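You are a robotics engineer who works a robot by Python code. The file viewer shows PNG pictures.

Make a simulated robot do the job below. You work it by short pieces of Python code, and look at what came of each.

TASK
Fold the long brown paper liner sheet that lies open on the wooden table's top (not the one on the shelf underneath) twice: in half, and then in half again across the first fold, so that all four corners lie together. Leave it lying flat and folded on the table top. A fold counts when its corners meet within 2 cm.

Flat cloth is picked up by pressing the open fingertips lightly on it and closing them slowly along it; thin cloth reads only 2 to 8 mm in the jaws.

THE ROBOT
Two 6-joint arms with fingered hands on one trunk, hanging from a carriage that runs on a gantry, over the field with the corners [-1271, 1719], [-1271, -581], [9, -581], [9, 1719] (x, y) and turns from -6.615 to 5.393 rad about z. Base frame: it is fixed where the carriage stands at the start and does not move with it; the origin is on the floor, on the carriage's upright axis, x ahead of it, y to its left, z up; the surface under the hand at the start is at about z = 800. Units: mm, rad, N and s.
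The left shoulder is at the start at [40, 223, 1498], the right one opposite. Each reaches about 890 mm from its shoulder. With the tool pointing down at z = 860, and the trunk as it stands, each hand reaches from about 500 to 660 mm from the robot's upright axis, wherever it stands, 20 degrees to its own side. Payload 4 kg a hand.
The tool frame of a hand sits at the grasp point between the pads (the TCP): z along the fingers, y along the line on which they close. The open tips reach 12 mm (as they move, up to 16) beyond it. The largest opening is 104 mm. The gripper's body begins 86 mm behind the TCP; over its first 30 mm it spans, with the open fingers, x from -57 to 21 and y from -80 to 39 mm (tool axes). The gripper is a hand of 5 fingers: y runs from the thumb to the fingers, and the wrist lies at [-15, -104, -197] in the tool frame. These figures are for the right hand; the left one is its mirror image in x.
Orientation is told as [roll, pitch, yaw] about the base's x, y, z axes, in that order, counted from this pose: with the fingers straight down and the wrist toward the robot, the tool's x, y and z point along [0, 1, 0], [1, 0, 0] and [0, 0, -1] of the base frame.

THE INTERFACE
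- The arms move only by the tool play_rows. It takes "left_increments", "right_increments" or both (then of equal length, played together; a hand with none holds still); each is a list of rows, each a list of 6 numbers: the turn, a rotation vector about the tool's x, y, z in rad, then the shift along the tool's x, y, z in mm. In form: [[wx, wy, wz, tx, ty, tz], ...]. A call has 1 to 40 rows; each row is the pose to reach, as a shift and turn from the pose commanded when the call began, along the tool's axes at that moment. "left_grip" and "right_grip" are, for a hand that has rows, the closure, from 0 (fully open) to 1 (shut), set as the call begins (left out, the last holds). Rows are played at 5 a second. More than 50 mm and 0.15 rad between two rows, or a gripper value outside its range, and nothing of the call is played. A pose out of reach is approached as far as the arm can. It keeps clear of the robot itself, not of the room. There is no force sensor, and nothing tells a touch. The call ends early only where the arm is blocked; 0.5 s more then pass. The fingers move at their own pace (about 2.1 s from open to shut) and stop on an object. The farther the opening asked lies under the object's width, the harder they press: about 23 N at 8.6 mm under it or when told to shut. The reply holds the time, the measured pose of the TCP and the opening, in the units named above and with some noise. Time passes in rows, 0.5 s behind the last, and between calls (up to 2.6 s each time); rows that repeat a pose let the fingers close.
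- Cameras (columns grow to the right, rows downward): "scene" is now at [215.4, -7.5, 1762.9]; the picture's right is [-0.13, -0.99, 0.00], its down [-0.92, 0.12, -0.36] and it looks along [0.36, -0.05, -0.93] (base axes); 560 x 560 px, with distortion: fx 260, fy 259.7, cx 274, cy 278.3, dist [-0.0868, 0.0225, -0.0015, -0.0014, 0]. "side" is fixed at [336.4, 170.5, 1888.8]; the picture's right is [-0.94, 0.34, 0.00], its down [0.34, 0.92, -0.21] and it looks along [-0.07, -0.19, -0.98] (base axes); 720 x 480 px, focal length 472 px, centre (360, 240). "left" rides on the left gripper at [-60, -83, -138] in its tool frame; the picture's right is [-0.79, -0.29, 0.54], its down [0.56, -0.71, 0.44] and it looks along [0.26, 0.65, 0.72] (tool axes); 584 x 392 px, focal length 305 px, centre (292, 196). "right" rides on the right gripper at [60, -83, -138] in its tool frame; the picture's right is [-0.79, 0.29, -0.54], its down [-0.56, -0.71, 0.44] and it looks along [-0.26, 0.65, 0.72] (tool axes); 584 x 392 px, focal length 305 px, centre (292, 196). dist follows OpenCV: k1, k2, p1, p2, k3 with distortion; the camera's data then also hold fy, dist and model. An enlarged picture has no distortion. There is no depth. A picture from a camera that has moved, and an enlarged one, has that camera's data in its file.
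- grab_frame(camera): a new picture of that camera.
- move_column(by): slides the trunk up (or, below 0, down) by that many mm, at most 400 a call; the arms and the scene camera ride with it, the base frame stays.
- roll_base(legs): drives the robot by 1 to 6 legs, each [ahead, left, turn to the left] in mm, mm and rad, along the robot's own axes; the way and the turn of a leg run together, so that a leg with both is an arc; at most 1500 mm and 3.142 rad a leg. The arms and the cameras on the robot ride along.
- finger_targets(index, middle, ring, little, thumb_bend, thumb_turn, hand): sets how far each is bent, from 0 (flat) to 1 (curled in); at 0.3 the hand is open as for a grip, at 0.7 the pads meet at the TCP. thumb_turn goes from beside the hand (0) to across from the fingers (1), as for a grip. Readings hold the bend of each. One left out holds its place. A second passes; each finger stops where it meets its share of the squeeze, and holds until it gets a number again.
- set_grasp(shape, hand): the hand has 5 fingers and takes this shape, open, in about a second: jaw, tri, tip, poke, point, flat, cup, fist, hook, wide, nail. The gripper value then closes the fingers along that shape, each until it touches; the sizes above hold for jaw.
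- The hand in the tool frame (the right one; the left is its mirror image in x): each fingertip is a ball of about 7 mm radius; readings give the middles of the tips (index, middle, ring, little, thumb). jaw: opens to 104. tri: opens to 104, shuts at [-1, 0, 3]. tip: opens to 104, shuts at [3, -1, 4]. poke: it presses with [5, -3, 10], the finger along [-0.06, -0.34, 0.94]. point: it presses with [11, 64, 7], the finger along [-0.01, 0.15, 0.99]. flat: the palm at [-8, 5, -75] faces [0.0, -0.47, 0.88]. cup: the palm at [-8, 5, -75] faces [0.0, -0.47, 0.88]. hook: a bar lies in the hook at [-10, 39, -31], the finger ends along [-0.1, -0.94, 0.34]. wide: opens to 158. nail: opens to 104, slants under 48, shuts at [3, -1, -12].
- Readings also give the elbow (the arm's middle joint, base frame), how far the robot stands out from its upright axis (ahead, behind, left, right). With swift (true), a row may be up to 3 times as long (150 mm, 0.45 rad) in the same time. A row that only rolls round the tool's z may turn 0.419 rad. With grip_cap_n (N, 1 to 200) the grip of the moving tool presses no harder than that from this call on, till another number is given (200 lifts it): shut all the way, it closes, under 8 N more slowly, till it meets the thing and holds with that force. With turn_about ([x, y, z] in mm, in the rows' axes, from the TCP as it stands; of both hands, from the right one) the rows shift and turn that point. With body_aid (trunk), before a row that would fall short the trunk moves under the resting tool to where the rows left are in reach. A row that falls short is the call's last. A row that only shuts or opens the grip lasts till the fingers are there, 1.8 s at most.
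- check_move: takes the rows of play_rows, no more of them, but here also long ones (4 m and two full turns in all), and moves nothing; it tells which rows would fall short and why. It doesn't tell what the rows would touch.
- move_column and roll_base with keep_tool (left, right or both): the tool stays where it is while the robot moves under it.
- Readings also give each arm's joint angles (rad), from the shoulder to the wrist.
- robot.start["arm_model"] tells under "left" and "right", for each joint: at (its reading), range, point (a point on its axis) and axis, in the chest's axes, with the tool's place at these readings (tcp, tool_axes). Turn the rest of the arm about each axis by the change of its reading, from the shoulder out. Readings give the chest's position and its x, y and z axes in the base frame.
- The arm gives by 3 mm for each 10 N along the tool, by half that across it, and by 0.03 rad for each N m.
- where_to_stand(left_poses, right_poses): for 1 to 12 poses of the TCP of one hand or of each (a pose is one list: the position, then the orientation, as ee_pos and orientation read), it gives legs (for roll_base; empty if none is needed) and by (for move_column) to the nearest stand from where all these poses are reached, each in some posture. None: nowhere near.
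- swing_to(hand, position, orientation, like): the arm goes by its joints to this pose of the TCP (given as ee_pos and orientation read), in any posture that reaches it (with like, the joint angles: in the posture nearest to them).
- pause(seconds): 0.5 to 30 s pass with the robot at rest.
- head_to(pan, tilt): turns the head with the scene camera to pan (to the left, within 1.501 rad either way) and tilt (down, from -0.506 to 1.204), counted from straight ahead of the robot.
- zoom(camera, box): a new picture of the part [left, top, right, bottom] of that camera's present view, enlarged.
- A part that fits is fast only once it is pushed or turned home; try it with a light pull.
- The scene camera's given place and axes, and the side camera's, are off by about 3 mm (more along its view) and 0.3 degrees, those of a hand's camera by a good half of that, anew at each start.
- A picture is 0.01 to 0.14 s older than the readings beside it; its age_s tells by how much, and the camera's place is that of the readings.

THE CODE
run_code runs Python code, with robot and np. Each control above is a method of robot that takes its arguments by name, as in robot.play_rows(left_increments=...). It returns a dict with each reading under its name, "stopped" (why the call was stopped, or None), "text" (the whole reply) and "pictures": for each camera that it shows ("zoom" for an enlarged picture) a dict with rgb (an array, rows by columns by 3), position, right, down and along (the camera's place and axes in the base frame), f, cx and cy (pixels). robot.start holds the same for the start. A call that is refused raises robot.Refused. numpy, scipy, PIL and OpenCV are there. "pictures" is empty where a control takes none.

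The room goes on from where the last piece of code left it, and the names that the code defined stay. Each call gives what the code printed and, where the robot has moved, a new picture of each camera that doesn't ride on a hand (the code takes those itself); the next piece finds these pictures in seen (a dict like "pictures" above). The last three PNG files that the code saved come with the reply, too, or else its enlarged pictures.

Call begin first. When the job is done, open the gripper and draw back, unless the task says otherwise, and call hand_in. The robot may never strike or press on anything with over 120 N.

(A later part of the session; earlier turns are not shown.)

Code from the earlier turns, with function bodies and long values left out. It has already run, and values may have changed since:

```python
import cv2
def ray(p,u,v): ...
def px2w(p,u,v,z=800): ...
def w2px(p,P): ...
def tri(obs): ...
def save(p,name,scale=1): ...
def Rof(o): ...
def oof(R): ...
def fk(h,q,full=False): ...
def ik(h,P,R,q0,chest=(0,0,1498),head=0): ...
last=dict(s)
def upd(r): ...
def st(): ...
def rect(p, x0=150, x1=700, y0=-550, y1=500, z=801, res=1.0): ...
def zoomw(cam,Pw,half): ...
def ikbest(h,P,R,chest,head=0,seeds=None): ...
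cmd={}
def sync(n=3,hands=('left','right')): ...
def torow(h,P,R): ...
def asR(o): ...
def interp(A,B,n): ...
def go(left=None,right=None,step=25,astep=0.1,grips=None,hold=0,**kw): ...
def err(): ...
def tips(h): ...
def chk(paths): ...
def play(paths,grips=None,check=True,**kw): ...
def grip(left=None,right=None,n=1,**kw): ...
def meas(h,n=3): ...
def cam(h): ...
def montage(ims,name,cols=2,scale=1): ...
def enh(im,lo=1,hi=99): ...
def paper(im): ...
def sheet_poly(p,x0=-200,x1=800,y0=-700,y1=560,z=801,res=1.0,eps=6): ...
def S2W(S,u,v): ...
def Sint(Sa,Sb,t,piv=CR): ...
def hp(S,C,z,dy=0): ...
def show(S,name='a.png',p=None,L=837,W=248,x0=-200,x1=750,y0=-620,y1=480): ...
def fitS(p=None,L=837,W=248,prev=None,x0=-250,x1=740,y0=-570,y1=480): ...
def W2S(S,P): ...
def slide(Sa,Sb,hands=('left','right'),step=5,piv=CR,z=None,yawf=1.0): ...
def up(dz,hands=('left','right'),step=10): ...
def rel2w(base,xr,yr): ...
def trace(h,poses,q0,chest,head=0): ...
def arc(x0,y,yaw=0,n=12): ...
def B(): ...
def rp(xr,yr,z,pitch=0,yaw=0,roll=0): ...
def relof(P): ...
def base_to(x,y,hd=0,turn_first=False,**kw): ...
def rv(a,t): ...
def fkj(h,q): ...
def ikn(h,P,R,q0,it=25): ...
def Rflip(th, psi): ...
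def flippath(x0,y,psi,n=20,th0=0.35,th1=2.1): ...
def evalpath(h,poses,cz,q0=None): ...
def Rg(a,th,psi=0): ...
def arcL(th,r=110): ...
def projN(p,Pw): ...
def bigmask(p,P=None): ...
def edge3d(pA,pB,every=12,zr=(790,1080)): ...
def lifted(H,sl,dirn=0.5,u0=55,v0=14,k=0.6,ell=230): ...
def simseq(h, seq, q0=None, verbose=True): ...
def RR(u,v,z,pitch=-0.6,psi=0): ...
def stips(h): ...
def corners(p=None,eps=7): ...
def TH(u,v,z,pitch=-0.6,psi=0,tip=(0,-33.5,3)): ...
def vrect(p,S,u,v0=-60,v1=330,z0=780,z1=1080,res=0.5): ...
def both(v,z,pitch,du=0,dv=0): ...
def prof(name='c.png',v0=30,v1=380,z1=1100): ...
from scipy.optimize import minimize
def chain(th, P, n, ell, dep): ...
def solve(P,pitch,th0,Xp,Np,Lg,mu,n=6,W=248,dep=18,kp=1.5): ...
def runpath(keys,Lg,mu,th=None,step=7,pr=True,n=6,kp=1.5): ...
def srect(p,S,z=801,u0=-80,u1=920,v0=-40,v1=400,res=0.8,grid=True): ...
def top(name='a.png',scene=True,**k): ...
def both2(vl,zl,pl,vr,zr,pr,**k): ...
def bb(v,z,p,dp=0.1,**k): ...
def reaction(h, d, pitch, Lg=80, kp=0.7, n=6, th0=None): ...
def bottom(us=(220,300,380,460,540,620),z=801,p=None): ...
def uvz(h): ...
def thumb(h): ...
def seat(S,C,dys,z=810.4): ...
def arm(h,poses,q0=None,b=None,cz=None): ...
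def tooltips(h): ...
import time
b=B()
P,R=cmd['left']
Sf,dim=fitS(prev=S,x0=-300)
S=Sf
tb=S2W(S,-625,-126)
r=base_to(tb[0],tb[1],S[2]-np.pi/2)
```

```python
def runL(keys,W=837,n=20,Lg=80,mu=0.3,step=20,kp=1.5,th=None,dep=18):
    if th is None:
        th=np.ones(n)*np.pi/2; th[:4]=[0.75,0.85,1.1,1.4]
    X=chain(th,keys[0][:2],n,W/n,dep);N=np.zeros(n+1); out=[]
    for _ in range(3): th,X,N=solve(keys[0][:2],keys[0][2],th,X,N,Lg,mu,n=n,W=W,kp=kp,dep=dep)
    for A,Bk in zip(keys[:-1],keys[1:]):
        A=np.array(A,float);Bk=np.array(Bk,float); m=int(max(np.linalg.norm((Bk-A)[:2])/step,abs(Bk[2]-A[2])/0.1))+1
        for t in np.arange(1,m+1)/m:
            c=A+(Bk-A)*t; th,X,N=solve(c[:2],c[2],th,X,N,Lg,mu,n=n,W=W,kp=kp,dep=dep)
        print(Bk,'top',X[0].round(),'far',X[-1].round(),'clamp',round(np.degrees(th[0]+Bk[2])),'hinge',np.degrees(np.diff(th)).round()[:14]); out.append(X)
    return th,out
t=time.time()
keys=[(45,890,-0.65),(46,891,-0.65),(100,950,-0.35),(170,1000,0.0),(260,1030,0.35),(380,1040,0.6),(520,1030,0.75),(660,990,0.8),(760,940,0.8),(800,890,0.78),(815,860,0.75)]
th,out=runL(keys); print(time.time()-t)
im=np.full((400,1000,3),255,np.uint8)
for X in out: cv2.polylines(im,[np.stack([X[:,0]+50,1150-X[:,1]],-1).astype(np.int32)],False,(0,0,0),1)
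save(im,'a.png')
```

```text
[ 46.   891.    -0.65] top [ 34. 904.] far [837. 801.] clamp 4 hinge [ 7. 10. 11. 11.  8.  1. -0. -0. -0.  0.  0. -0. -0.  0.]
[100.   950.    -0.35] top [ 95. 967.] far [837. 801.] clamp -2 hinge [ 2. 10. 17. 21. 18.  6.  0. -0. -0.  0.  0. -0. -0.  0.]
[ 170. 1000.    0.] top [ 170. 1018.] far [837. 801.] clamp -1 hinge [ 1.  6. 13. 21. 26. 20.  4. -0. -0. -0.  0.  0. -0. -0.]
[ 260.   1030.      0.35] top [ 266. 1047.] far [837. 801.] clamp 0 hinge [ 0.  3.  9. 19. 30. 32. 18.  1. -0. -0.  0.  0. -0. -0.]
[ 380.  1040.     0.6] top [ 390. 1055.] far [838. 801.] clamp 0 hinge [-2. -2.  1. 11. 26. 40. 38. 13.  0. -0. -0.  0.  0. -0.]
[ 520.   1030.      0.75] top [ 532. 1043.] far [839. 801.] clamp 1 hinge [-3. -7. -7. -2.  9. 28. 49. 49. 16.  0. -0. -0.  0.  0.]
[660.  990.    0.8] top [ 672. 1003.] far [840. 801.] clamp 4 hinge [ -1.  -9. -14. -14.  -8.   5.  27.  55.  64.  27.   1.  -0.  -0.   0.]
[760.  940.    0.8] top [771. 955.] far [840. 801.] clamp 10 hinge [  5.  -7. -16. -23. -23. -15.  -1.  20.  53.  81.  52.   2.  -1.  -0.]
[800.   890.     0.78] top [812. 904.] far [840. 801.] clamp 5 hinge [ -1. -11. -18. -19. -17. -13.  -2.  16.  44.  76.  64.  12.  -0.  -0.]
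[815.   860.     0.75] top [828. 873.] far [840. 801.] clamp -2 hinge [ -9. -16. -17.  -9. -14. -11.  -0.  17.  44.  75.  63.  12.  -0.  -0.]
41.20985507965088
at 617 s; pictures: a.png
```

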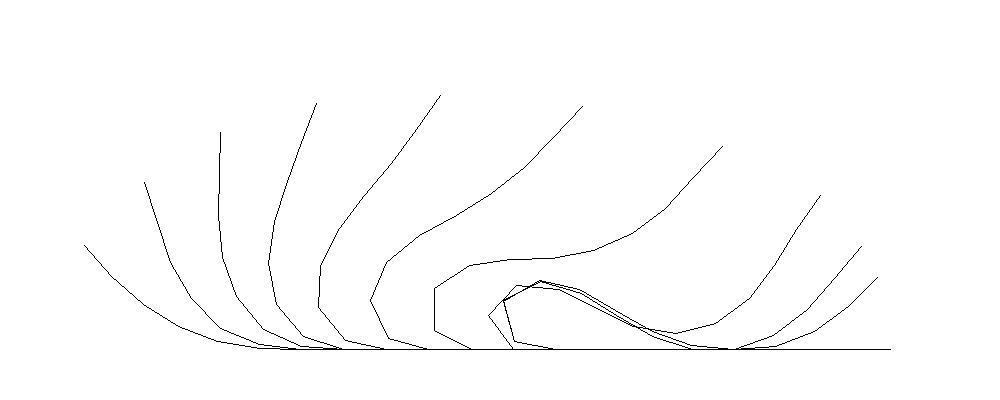

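```python
def solveP(P,pitch,th0,Xp,Np,rest,Lg=80,mu=0.3,n=20,W=837,dep=18,kp=1.5,ty=0.75):
    ell=W/n; w=np.ones(n+1)*ell; w[[0,-1]]/=2; k=Lg**3/ell; kc=400.
    def E(th,N):
        X=chain(th,P,n,ell,dep); pen=np.minimum(X[:,1]-801,0); d=np.diff(th)-rest; dc=np.clip(d,-ty,ty)
        dx=X[:,0]-Xp[:,0]; sq=np.sqrt(dx**2+0.1)
        e=w@(X[:,1]-800)+k*np.sum(dc*d-0.5*dc**2)+0.5*kp*k*(th[0]+pitch)**2+0.5*kc*pen@pen+mu*N@sq
        F=np.stack([mu*N*dx/sq,w+kc*pen],-1); C=np.cumsum(F[::-1],0)[::-1]
        dd=np.stack([np.cos(th),np.sin(th)],-1); g=ell*np.sum(C[1:]*dd,1); g[0]-=dep*C[0]@dd[0]
        g[1:]+=k*dc; g[:-1]-=k*dc; g[0]+=kp*k*(th[0]+pitch)
        return e/1000,g/1000
    th=th0.copy();N=Np.copy()
    for it in range(4):
        th=minimize(E,th,args=(N,),jac=True,method='BFGS',options=dict(maxiter=300)).x
        X=chain(th,P,n,ell,dep); N=0.4*N+0.6*kc*np.maximum(801-X[:,1],0)
    d=np.diff(th)-rest
    return th,X,N,rest+d-np.clip(d,-ty,ty)
def runP(keys,W=837,n=20,step=15,pr=True,**k):
    th=np.ones(n)*np.pi/2; th[:4]=[0.75,0.85,1.1,1.4]; rest=np.zeros(n-1)
    X=chain(th,keys[0][:2],n,W/n,18);N=np.zeros(n+1); out=[]
    for _ in range(3): th,X,N,rest=solveP(keys[0][:2],keys[0][2],th,X,N,rest,n=n,W=W,**k)
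    for A,Bk in zip(keys[:-1],keys[1:]):
        A=np.array(A,float);Bk=np.array(Bk,float); m=int(max(np.linalg.norm((Bk-A)[:2])/step,abs(Bk[2]-A[2])/0.1))+1
        for t in np.arange(1,m+1)/m:
            c=A+(Bk-A)*t; th,X,N,rest=solveP(c[:2],c[2],th,X,N,rest,n=n,W=W,**k)
        if pr: print(Bk,'top',X[0].round(),'far',X[-1].round(),'clamp',round(np.degrees(th[0]+Bk[2])),'hinge',np.degrees(np.diff(th)).round()[:14].astype(int)); out.append(X)
    print('rest',np.degrees(rest).round().astype(int))
    return th,out
def draw(out,name='a.png'):
    im=np.full((500,1000,3),255,np.uint8)
    for X in out: cv2.polylines(im,[np.stack([X[:,0]+50,1280-X[:,1]],-1).astype(np.int32)],False,(0,0,0),1)
    save(im,name)
t=time.time()
keys=[(45,890,-0.65),(100,950,-0.35),(170,1010,-0.1),(270,1100,0.1),(380,1170,0.25),(480,1190,0.4),(580,1170,0.55),(670,1110,0.7),(745,1020,0.8),(785,940,0.8),(805,880,0.78)]
th,out=runP(keys); print(time.time()-t); draw(out)
print(last['trunk travel left (down, up)'])
```

```text
[100.   950.    -0.35] top [ 95. 967.] far [837. 801.] clamp -2 hinge [ 2 10 17 21 18  6  0  0  0  0  0  0  0  0]
[ 170.  1010.    -0.1] top [ 169. 1028.] far [837. 801.] clamp -3 hinge [-1  5 11 18 23 21  9  0  0  0  0  0  0  0]
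[ 270.  1100.     0.1] top [ 271. 1118.] far [838. 801.] clamp 1 hinge [ 1  1  2  5 10 17 23 22 12  0  0  0  0  0]
[ 380.   1170.      0.25] top [ 383. 1188.] far [838. 801.] clamp 3 hinge [ 2  0  0  0  2  7 14 22 27 22  5  0  0  0]
[ 480.  1190.     0.4] top [ 486. 1207.] far [839. 801.] clamp 5 hinge [ 3  0 -2 -2 -1  2  9 19 30 32 18  1  0  0]
[ 580.   1170.      0.55] top [ 588. 1186.] far [840. 801.] clamp 6 hinge [ 3 -1 -4 -5 -5 -2  6 19 36 43 25  1  0  0]
[ 670.  1110.     0.7] top [ 679. 1126.] far [841. 801.] clamp 11 hinge [  7   0  -4  -8 -11 -11  -6   4  22 112  14   0   0   0]
[ 745.  1020.     0.8] top [ 756. 1034.] far [842. 801.] clamp 9 hinge [  5  -2  -6 -10 -12 -12  -9  -1  15 137  21   1   0   0]
[785.  940.    0.8] top [797. 953.] far [515. 801.] clamp 4 hinge [  0  -5  -8 -10 -12 -11  -8  -1  14 154  19   0   0   0]
[805.   880.     0.78] top [817. 893.] far [847. 801.] clamp 3 hinge [ -3 -14 -18 -13  -1  -4  -5   3  18 159  10   2   4  -3]
rest [  0   0   0   0   0   0   0   0   0 117   0   0   0   0   0  76   0   0   0]
8.489691495895386
[-521.0, 279.0]
at 617 s; pictures: a.png
```

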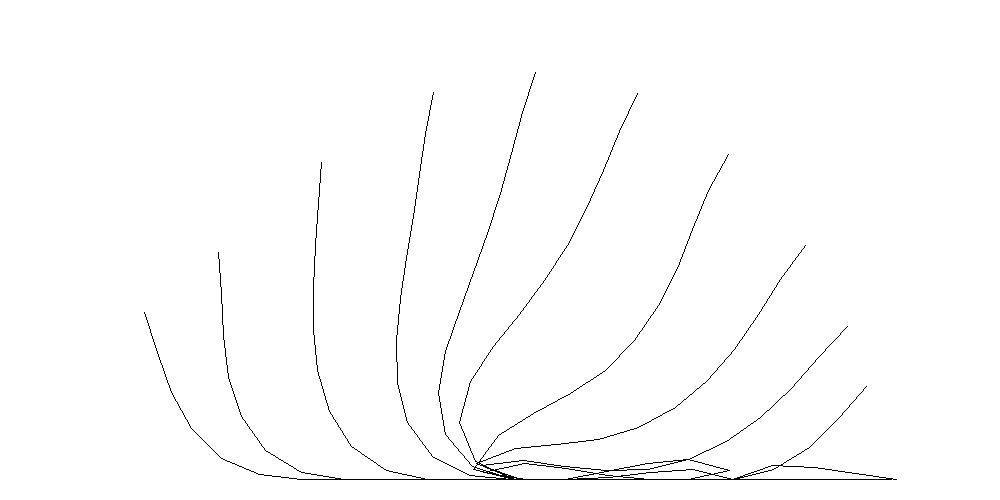

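```python
for dz in (380,430,500,570,640,720):
    row=[]
    for xr in (350,420,490,560,630,700):
        q=np.array([0.5,0.05,0,1.4,0,-1.0,0]); ok=[]
        for p in np.arange(-0.7,1.21,0.1):
            q,e,sv,m,ps=ikn('left',np.array([xr,250,-dz]),Rof([0,p,0]),q,40)
            if e<0.005 and m>0.06 and sv>0.1 and q[5]<-0.2 and q[3]>0.6: ok.append(p)
            elif e>0.005 or q[5]>0 or q[3]<0.4: q=np.array([0.5,0.05,0,1.4,0,-1.0,0])
        row.append('%5.1f..%4.1f'%(min(ok),max(ok)) if ok else '     -     ')
    print(dz,' | '.join(row))
```

```text
380  -0.7.. 0.2 |  -0.7.. 0.3 |  -0.7.. 0.4 |  -0.7.. 0.9 |  -0.7.. 0.6 |  -0.7.. 0.3
430  -0.6.. 0.4 |  -0.7.. 0.5 |  -0.7.. 0.6 |  -0.7.. 0.8 |  -0.7.. 0.5 |  -0.7.. 0.2
500  -0.5.. 0.7 |  -0.6.. 0.8 |  -0.6.. 1.0 |  -0.6.. 0.7 |  -0.6.. 0.4 |  -0.5..-0.0
570  -0.4.. 1.2 |  -0.4.. 1.1 |  -0.4.. 0.8 |  -0.4.. 0.5 |  -0.4.. 0.2 |      -     
640  -0.2.. 1.1 |  -0.3.. 0.9 |  -0.3.. 0.6 |  -0.2.. 0.3 |      -      |      -     
720  -0.1.. 0.8 |  -0.1.. 0.6 |  -0.0.. 0.2 |      -      |      -      |      -
at 617 s; pictures: none, as the robot has not moved
```

```python
PS=-np.pi/2
upd(robot.move_column(by=-150)); sync()
tq=(0,-49,3)
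go(left=TH(-70,124,870,-0.62,PS,tq),grips={'left':0.2},step=20)
go(left=TH(-45,124,772,-0.65,PS,tq),step=12,hold=1)
st(); print(stips('left'),tooltips('left')[[0,1,4]])
montage([zoomw('side',np.r_[S2W(S,0,124),800],90),zoomw('scene',np.r_[S2W(S,0,124),800],60),cam('left'),cam('right')],'a.png')
```

```text
left [-87.3, 279.7, 804.0] [0.007, -0.645, -0.84] w 81.8 q [0.115, -0.045, 0.0, 1.677, -0.052, -0.501, 0.003]
right [-582.8, 29.8, 979.5] [0.004, -0.304, -0.846] w 98.4 q [0.239, 0.063, 0.0, 2.436, 0.051, -1.726, 0.051]
base [-692.7, 571.7, -0.846] chest [-693.0, 571.2, 1198.2] t 625.0
[[34.0, 116.0, 830.0], [34.0, 136.0, 830.0], [-45.0, 152.0, 844.0], [-51.0, 168.0, 848.0], [-44.0, 127.0, 771.0]] [[ -9.7  47.8   3.8]
 [  9.5  48.6   3.5]
 [  0.2 -50.1   3.8]]
at 625 s; pictures: scene, side, a.png
```

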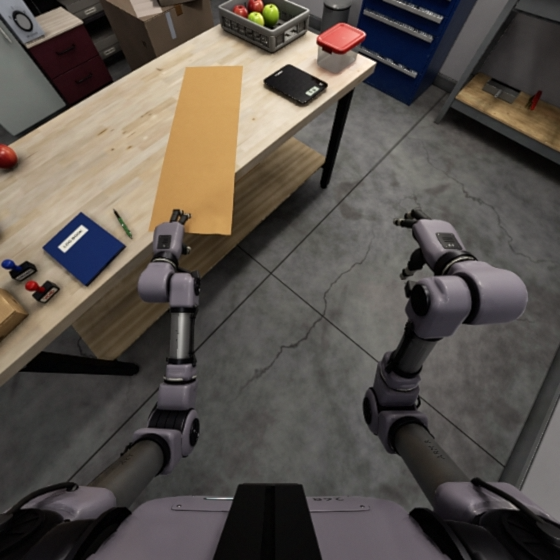

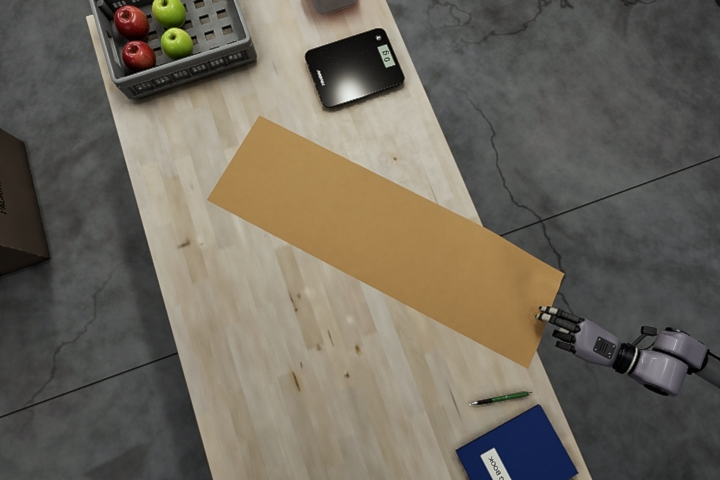

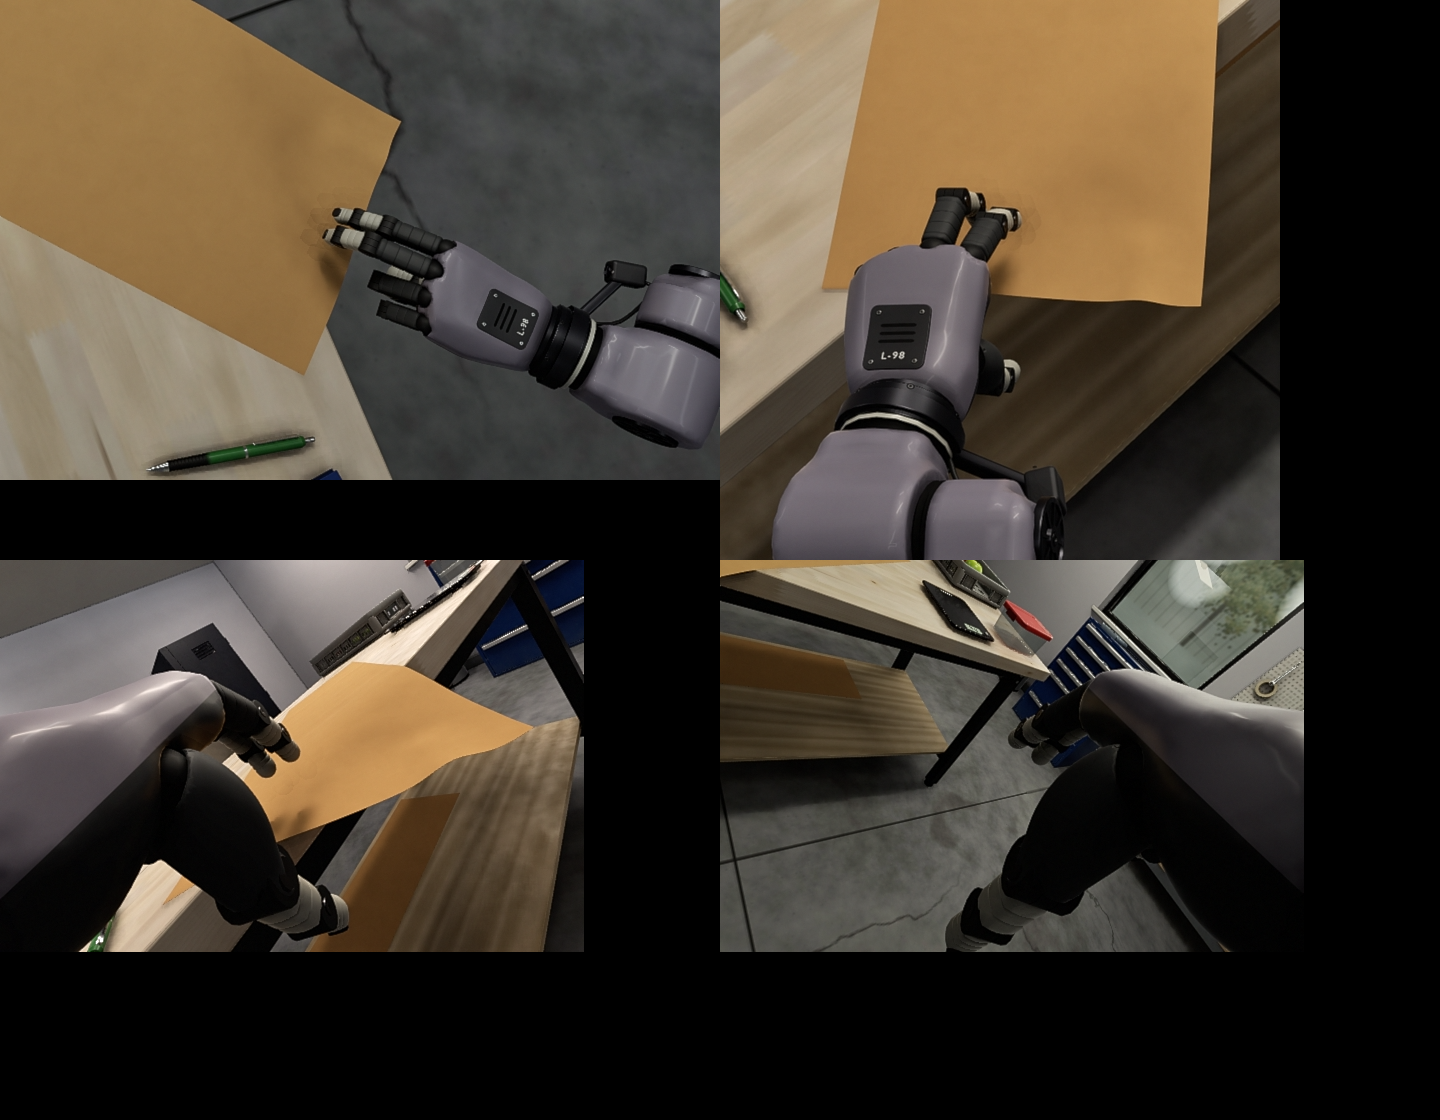

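```python
go(left=TH(26,120,764,-0.65,PS,tq),step=8,hold=1)
p1=cam('left'); print(stips('left'))
path=[]
for z in np.arange(771,881,7.2):
    H=max(z+7-801,0); s=0.68*H*H/230
    path.append(TH(26+s,120+min(1,H/60)*2,z,-0.65,PS,tq))
play({'left':path+[path[-1]]})
print(stips('left'))
montage([zoomw('side',np.r_[S2W(S,60,124),850],110),zoomw('scene',np.r_[S2W(S,60,124),850],70),p1,cam('left')],'a.png')
```

```text
[[104.0, 110.0, 822.0], [104.0, 129.0, 822.0], [24.0, 146.0, 835.0], [19.0, 162.0, 840.0], [26.0, 120.0, 762.0]]
[[126.0, 113.0, 936.0], [126.0, 132.0, 937.0], [47.0, 148.0, 949.0], [41.0, 165.0, 954.0], [48.0, 123.0, 877.0]]
at 632 s; pictures: scene, side, a.png
```

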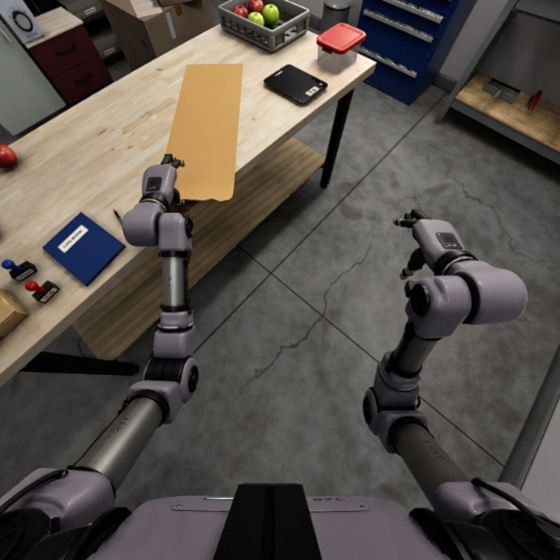

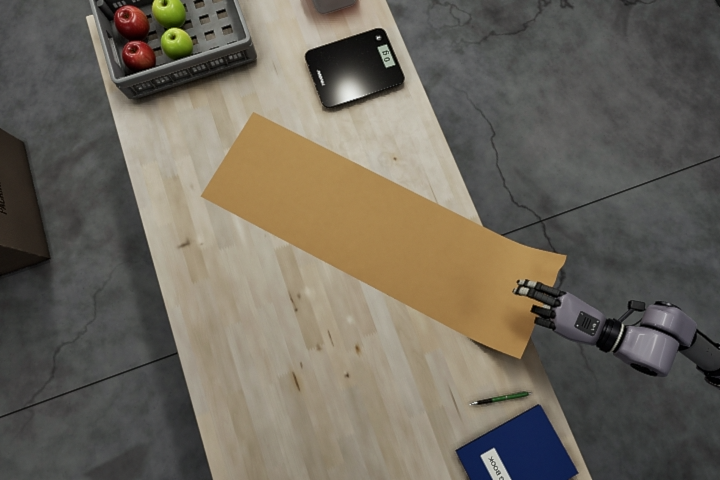

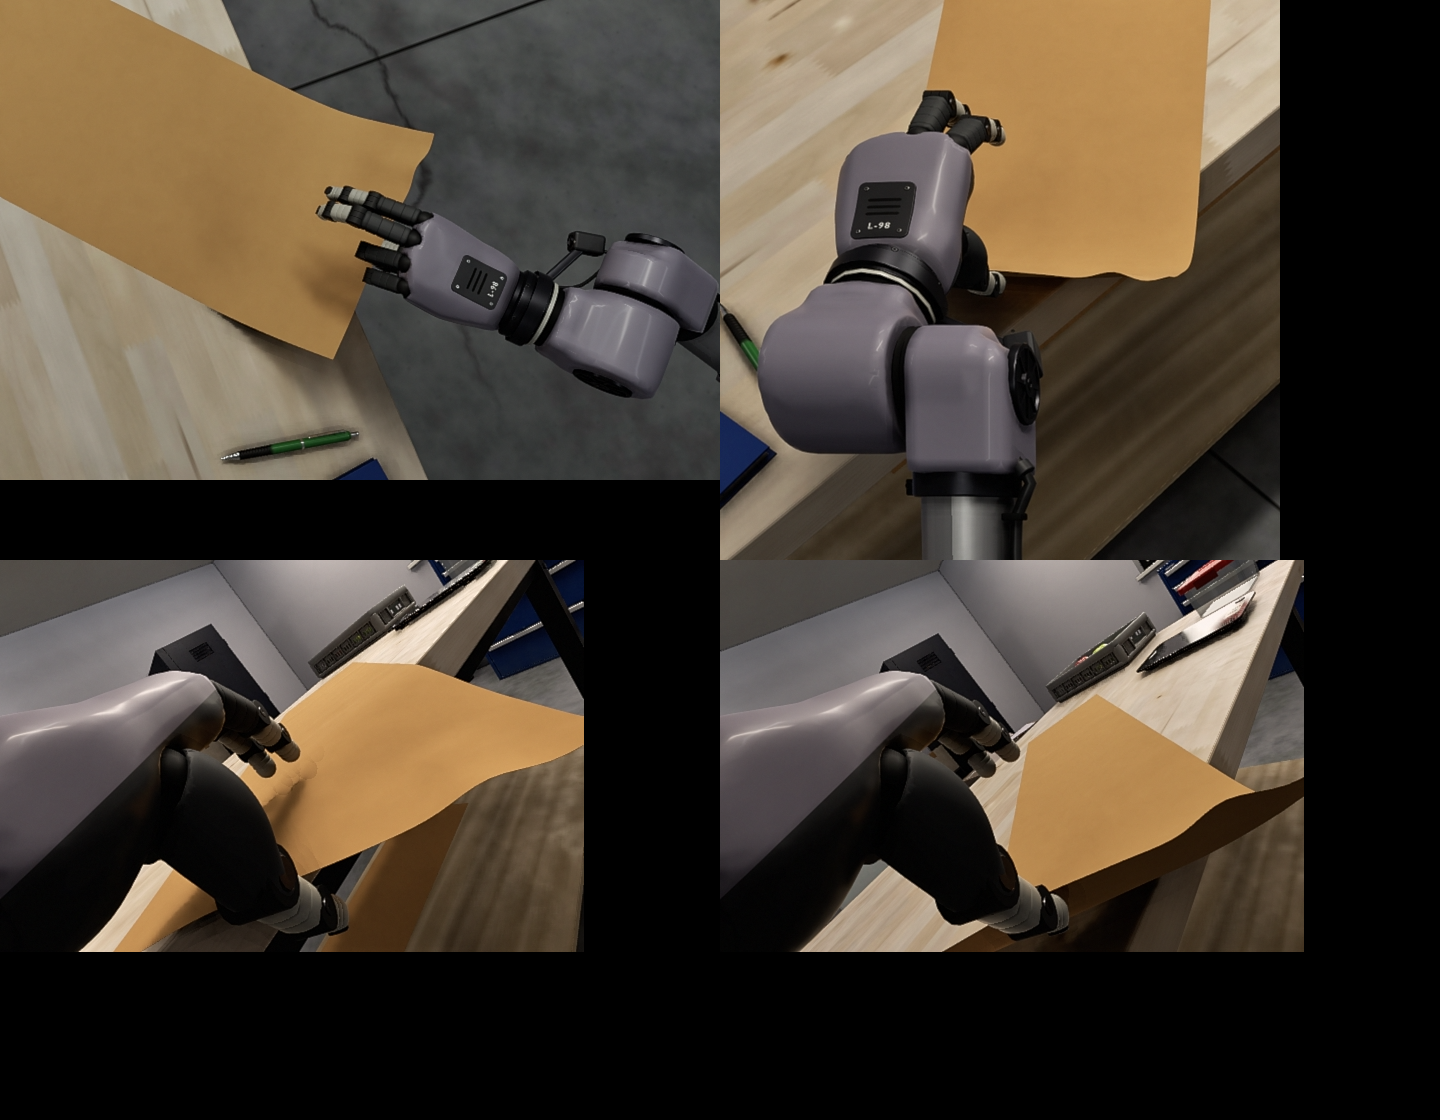

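```python
tu,tv,tz=48,122,879
go(right=rp(600,-90,900,-0.6,0.95),step=25)
def lookat(c,P,half=40):
    return zoomw(c,P,half)
Pt=tips('left')[4]
a=lookat('right',Pt,35)
for g,ty in((0.4,-38.5),(0.6,-28.5),(0.74,-21.5)):
    T=TH(tu,tv,tz,-0.68,PS,tip=(0,ty,3))
    play({'left':interp(cmd['left'],T,2)+[T]*2},{'left':g},grip_cap_n=6)
    print(g,last['left_gripper_width'],np.round(thumb('left'),1))
montage([a,lookat('right',Pt,35),cam('right'),robot.zoom(camera='left',box=[230,170,470,331])['pictures']['zoom']],'a.png')
```

```text
0.4 61.9 [ 47.6 123.8 877.3]
0.6 41.7 [ 48.6 121.1 877.9]
0.74 27.3 [ 48.5 121.8 876.7]
at 638 s; pictures: scene, side, a.png
```

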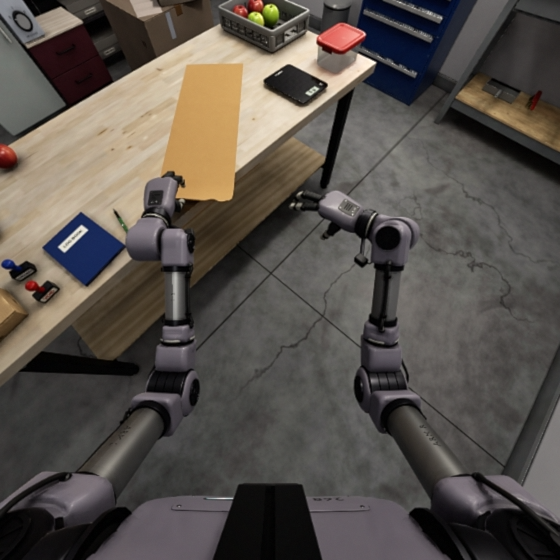

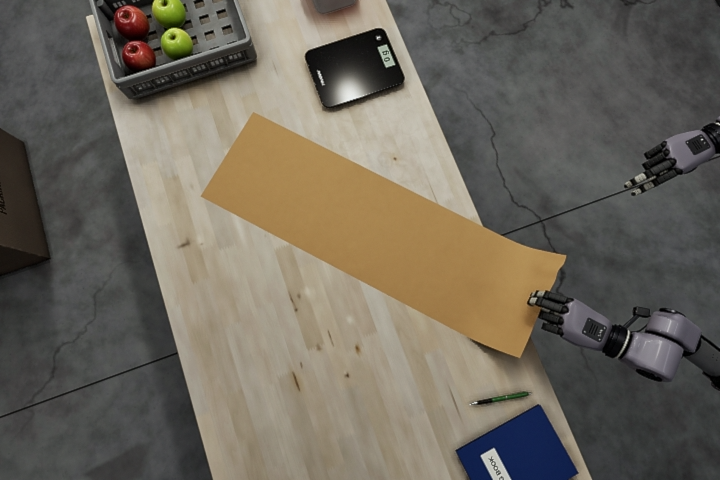

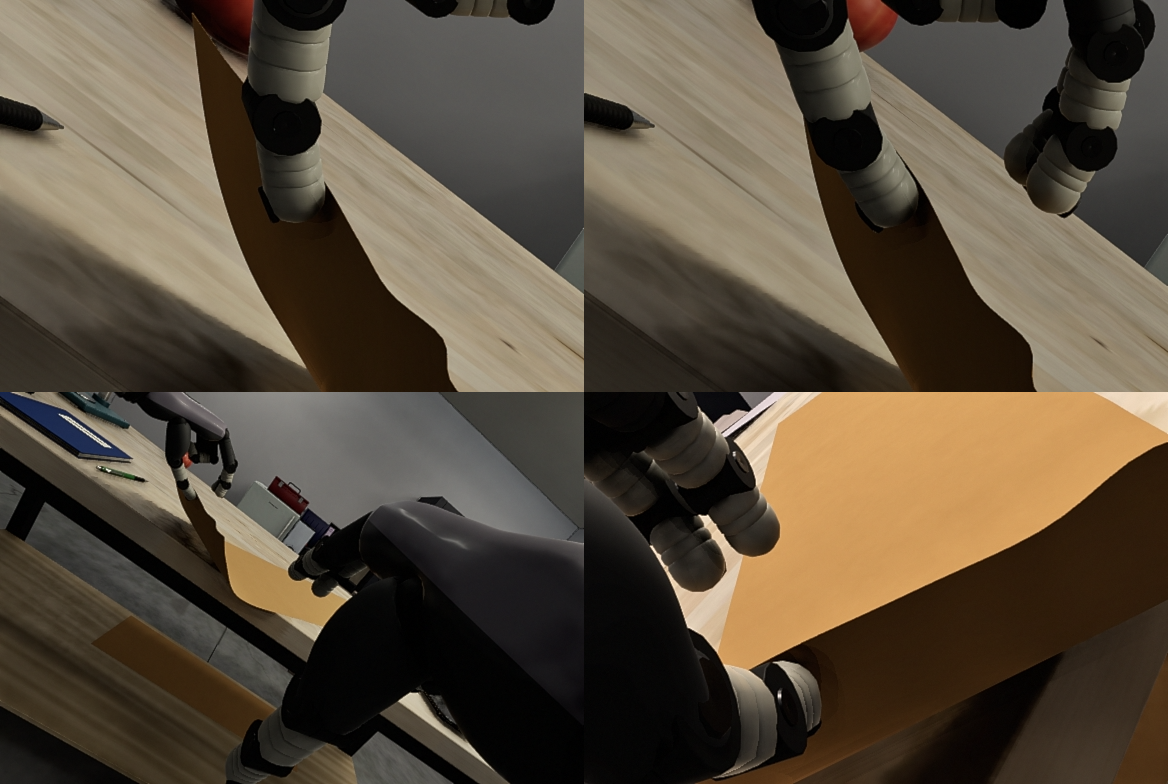

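```python
tu,tv,tz=55,122,871.5
T=TH(tu,tv,tz,-0.70,PS,tip=(0,-21.5,3))
play({'left':interp(cmd['left'],T,3)+[T]})
Pt=tips('left')[4]; print(thumb('left'),last['left_joint angles'])
montage([lookat('right',Pt,35),robot.zoom(camera='left',box=[230,170,470,331])['pictures']['zoom'],zoomw('side',Pt,60),cam('side')],'a.png')
```

```text
[ 55.694 121.119 872.299] [0.367, -0.049, 0.0, 1.571, -0.063, -0.595, 0.01]
at 639 s; pictures: scene, side, a.png
```

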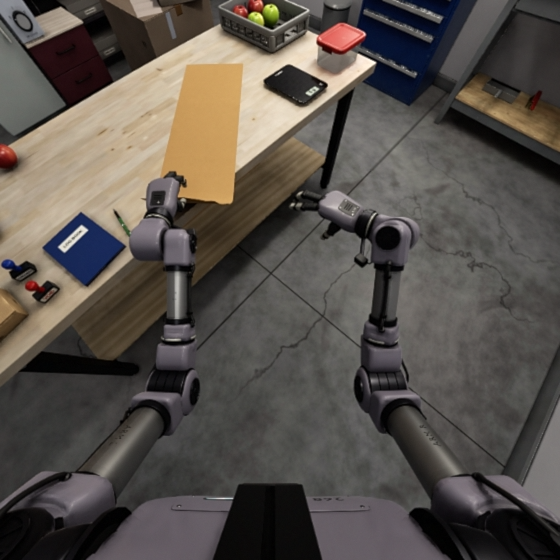

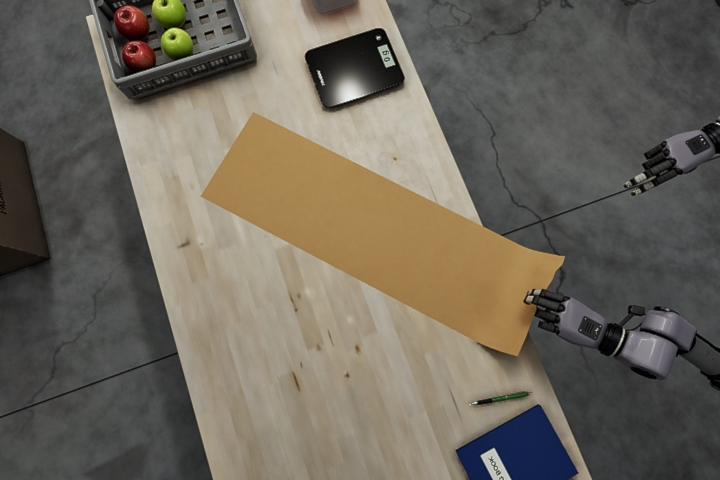

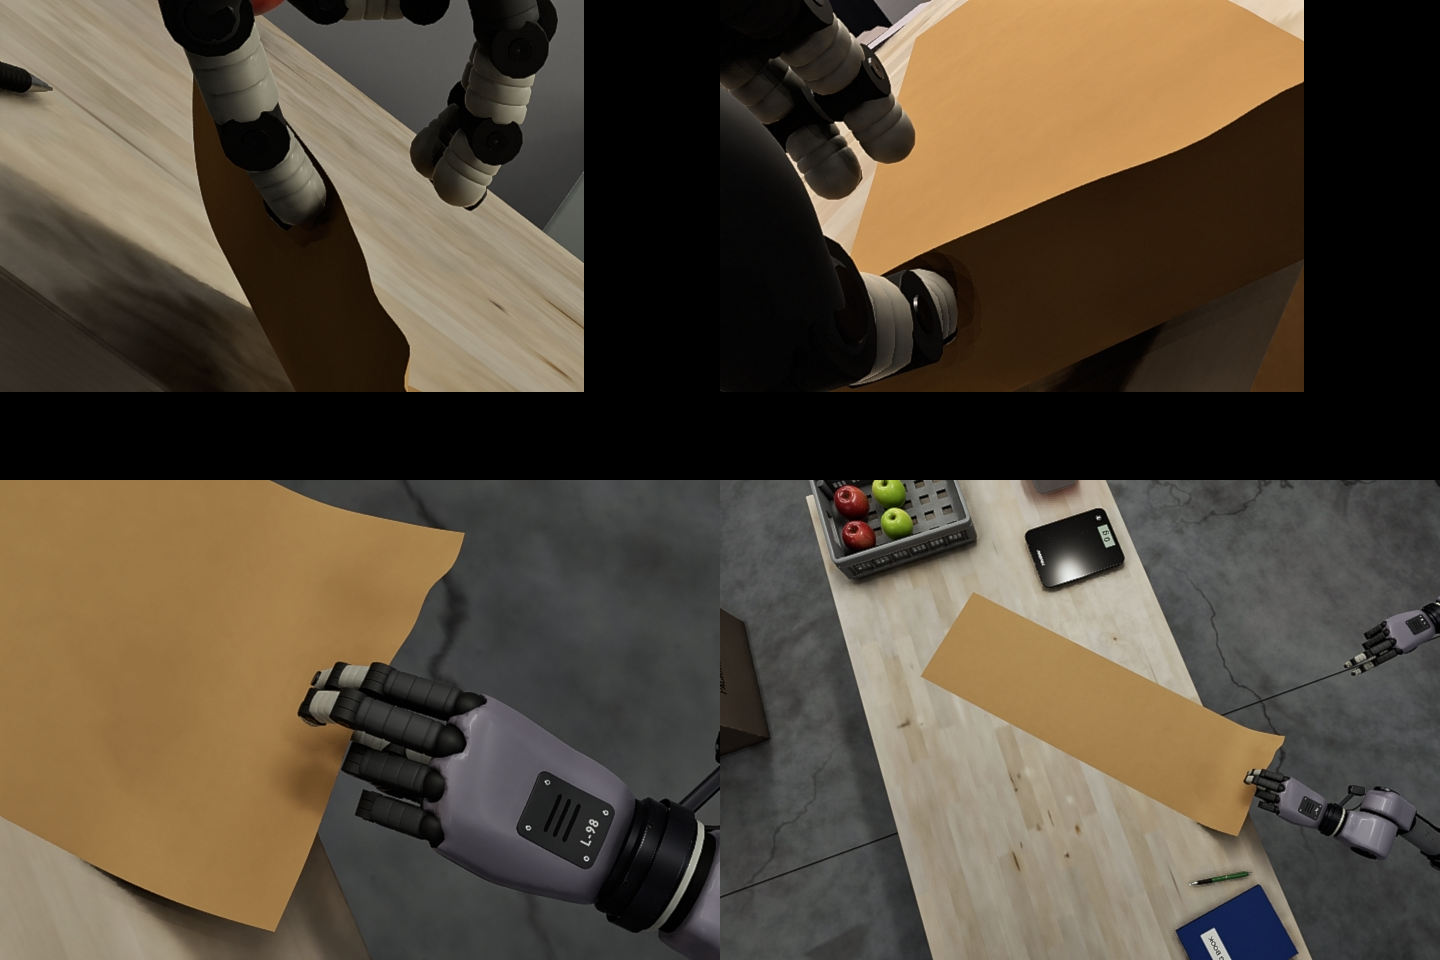

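```python
for g,ty in((0.86,-14.5),(1.0,-9.5)):
    T=TH(tu+1,tv,tz,-0.68,PS,tip=(0,ty,3))
    play({'left':interp(cmd['left'],T,2)+[T]*2},{'left':g},grip_cap_n=6)
    print(g,last['left_gripper_width'],np.round(thumb('left'),1))
grip(left=1.0,n=5)
print(tooltips('left')[[0,1,4]],uvz('left'))
Pt=tips('left')[4]
montage([lookat('right',Pt,35),robot.zoom(camera='left',box=[230,170,470,331])['pictures']['zoom'],zoomw('side',Pt,60),cam('right')],'a.png')
top('b.png')
```

```text
0.86 15.4 [ 57.4 120.7 873. ]
1.0 0.0 [ 57.7 121.3 870.8]
[[-6.8  5.9  4.7]
 [10.2  1.8  6. ]
 [-0.1 -7.4  4. ]] [ 61.5 122.  879.8]
at 643 s; pictures: scene, side, a.png, b.png
```

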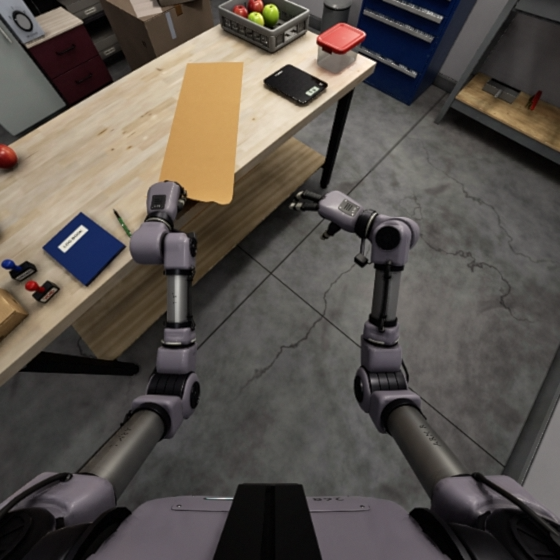

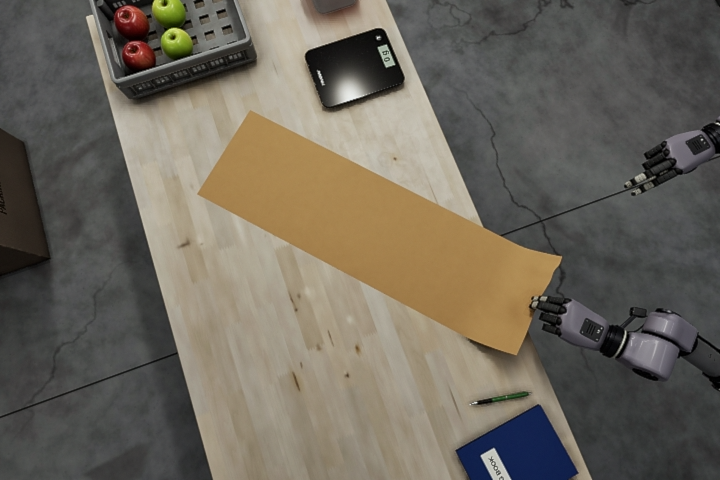

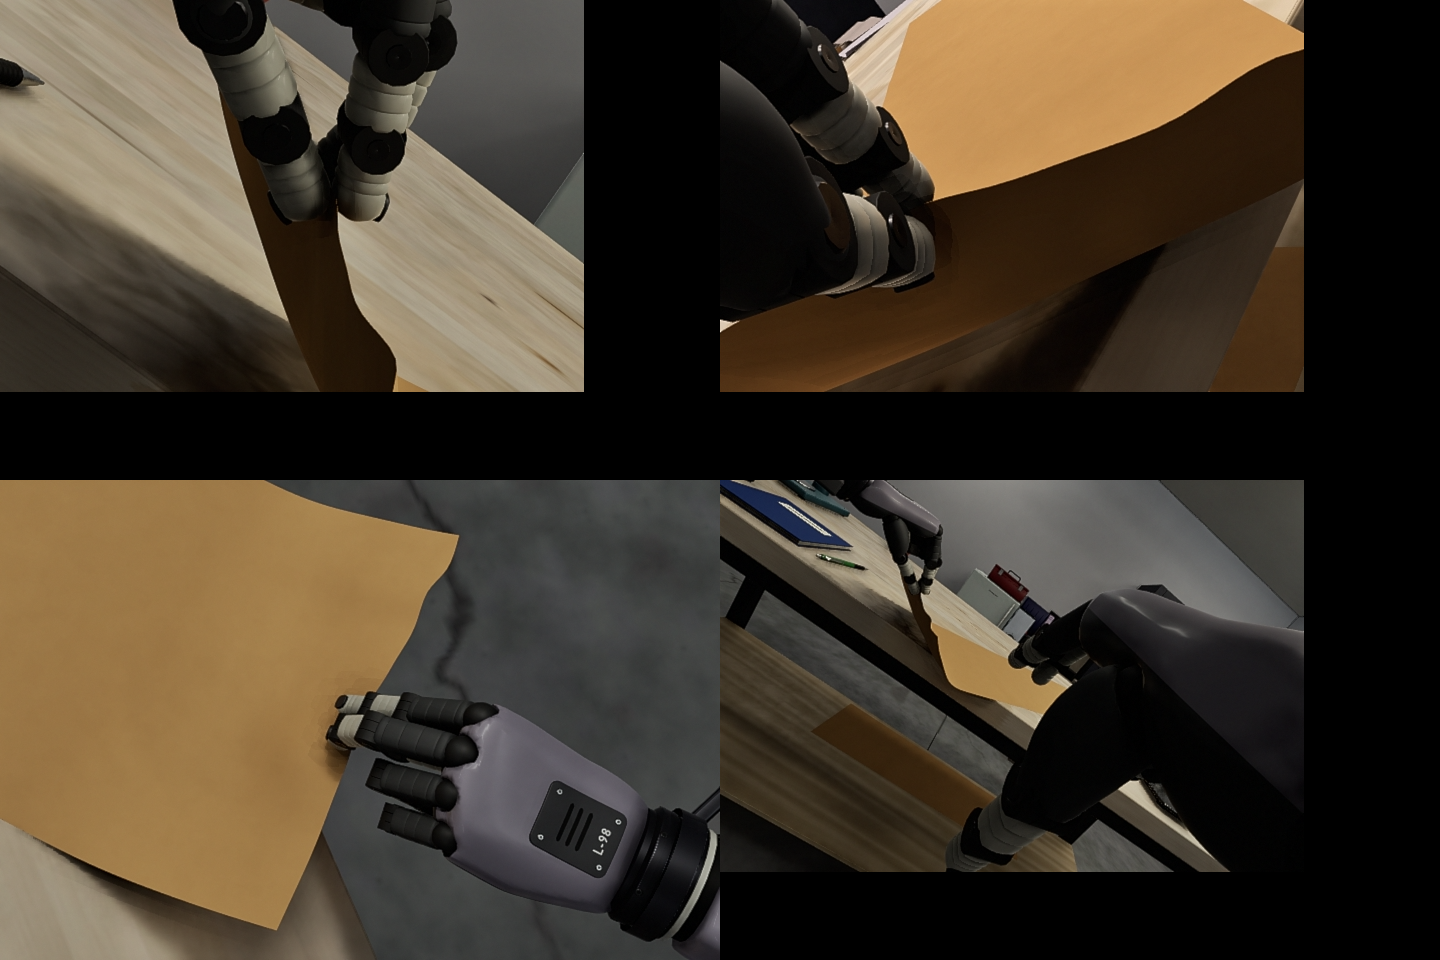

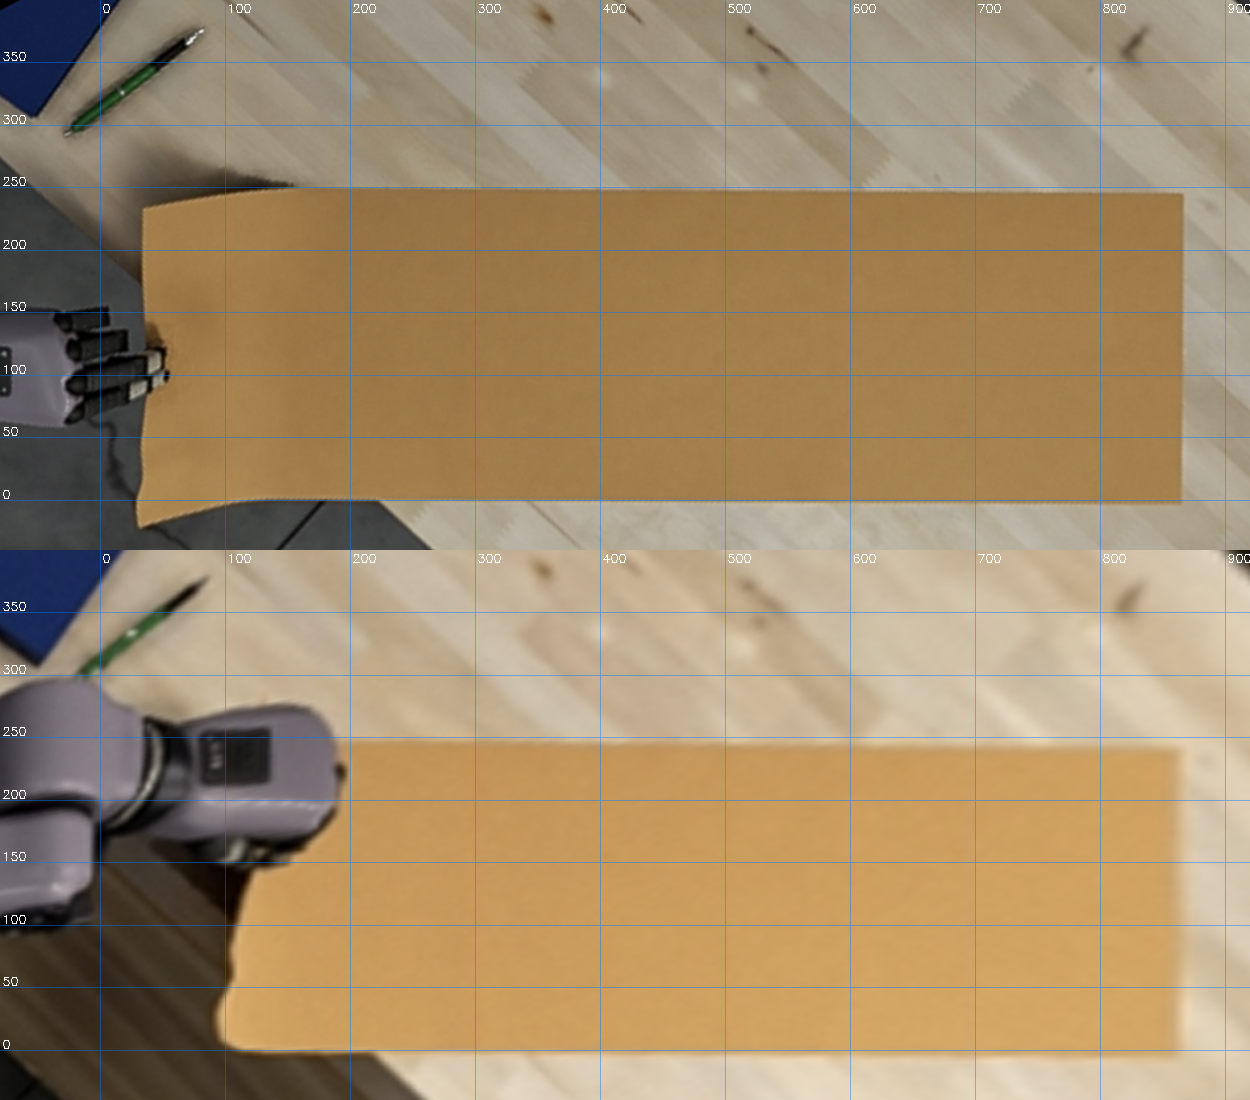

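```python
S_old=S.copy(); o=S2W(S_old,29,0.5); S=np.array([o[0],o[1],S_old[2]-0.004]); print(S,uvz('left'))
def runQ(keys,W=837,n=40,step=20,dep=6,**k):
    th=np.ones(n)*np.pi/2; m_=n//5; th[:m_]=np.linspace(0.7,1.5,m_); rest=np.zeros(n-1)
    X=chain(th,keys[0][:2],n,W/n,dep);N=np.zeros(n+1); out=[]
    Xp=X.copy()
    for _ in range(3): th,X,N,rest=solveP(keys[0][:2],keys[0][2],th,X,N,rest,n=n,W=W,dep=dep,**k)
    for A,Bk in zip(keys[:-1],keys[1:]):
        A=np.array(A,float);Bk=np.array(Bk,float); m=int(max(np.linalg.norm((Bk-A)[:2])/step,abs(Bk[2]-A[2])/0.1))+1
        for t in np.arange(1,m+1)/m:
            c=A+(Bk-A)*t; th,X,N,rest=solveP(c[:2],c[2],th,X,N,rest,n=n,W=W,dep=dep,**k)
        d=np.diff(th); i=np.argmax(d); i=min(max(i,1),n-3); off=0.5*(d[i-1]-d[i+1])/(d[i-1]-2*d[i]+d[i+1])
        print(Bk,'far',X[-1,0].round(),'clamp',round(np.degrees(th[0]+Bk[2])),'peak at',round((i+1+off)*W/n),'deg',round(np.degrees(d[i])),'turn',round(np.degrees(np.pi/2-th.min()))); out.append(X)
    print('rest',np.degrees(rest).round().astype(int)[10:28]); return out
keys=[(30,882,-0.68),(92,955,-0.35),(165,1020,-0.1),(265,1115,0.1),(380,1195,0.25),(480,1215,0.4),(540,1205,0.5),(590,1185,0.58),(640,1155,0.65),(690,1110,0.72),(750,1030,0.8)]
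for Lg,ty in ((80,0.375),(72,0.45),(90,0.3)):
    t=time.time(); out=runQ(keys,Lg=Lg,ty=ty); print(time.time()-t)
draw(out)
```

```text
[-156.469  168.733    0.733] [ 32.  121.6 879.8]
[ 92.   955.    -0.35] far 837.0 clamp -2 peak at 166 deg 11 turn 73
[ 165.  1020.    -0.1] far 837.0 clamp -1 peak at 222 deg 11 turn 87
[ 265.  1115.     0.1] far 837.0 clamp 1 peak at 317 deg 11 turn 94
[ 380.   1195.      0.25] far 838.0 clamp 3 peak at 393 deg 13 turn 101
[ 480.  1215.     0.4] far 838.0 clamp 4 peak at 415 deg 16 turn 109
[ 540.  1205.     0.5] far 839.0 clamp 4 peak at 416 deg 19 turn 118
[ 590.   1185.      0.58] far 840.0 clamp 4 peak at 414 deg 21 turn 129
[ 640.   1155.      0.65] far 840.0 clamp 6 peak at 418 deg 63 turn 140
[ 690.   1110.      0.72] far 840.0 clamp 7 peak at 419 deg 97 turn 156
[ 750.  1030.     0.8] far 841.0 clamp 6 peak at 419 deg 122 turn 175
rest [  0   0   0   0   0   0   0   0   0 100   0   0   0   0   0   0   0   0]
6.47710394859314
[ 92.   955.    -0.35] far 837.0 clamp -2 peak at 169 deg 11 turn 73
[ 165.  1020.    -0.1] far 837.0 clamp -1 peak at 224 deg 12 turn 86
[ 265.  1115.     0.1] far 837.0 clamp 2 peak at 319 deg 12 turn 94
[ 380.   1195.      0.25] far 837.0 clamp 4 peak at 394 deg 14 turn 101
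[ 480.  1215.     0.4] far 838.0 clamp 5 peak at 415 deg 18 turn 108
[ 540.  1205.     0.5] far 838.0 clamp 5 peak at 416 deg 21 turn 119
[ 590.   1185.      0.58] far 839.0 clamp 6 peak at 415 deg 24 turn 131
[ 640.   1155.      0.65] far 839.0 clamp 7 peak at 418 deg 58 turn 143
[ 690.   1110.      0.72] far 840.0 clamp 8 peak at 419 deg 91 turn 159
[ 750.  1030.     0.8] far 841.0 clamp 7 peak at 419 deg 114 turn 179
rest [ 0  0  0  0  0  0  0  0  0 88  0  0  0  0  0  0  0  0]
5.239206314086914
[ 92.   955.    -0.35] far 838.0 clamp -2 peak at 163 deg 10 turn 73
[ 165.  1020.    -0.1] far 838.0 clamp -2 peak at 218 deg 11 turn 87
[ 265.  1115.     0.1] far 838.0 clamp 1 peak at 315 deg 10 turn 95
[ 380.   1195.      0.25] far 839.0 clamp 2 peak at 391 deg 11 turn 102
[ 480.  1215.     0.4] far 840.0 clamp 3 peak at 413 deg 14 turn 110
[ 540.  1205.     0.5] far 840.0 clamp 3 peak at 415 deg 16 turn 118
[ 590.   1185.      0.58] far 841.0 clamp 4 peak at 418 deg 38 turn 126
[ 640.   1155.      0.65] far 841.0 clamp 4 peak at 418 deg 70 turn 136
[ 690.   1110.      0.72] far 841.0 clamp 6 peak at 418 deg 104 turn 152
[ 750.  1030.     0.8] far 842.0 clamp 5 peak at 419 deg 130 turn 172
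rest [  0   0   0   0   0   0   0   0   0 112   0   0   0   0   0   0   0   0]
5.339083433151245
at 643 s; pictures: a.png
```

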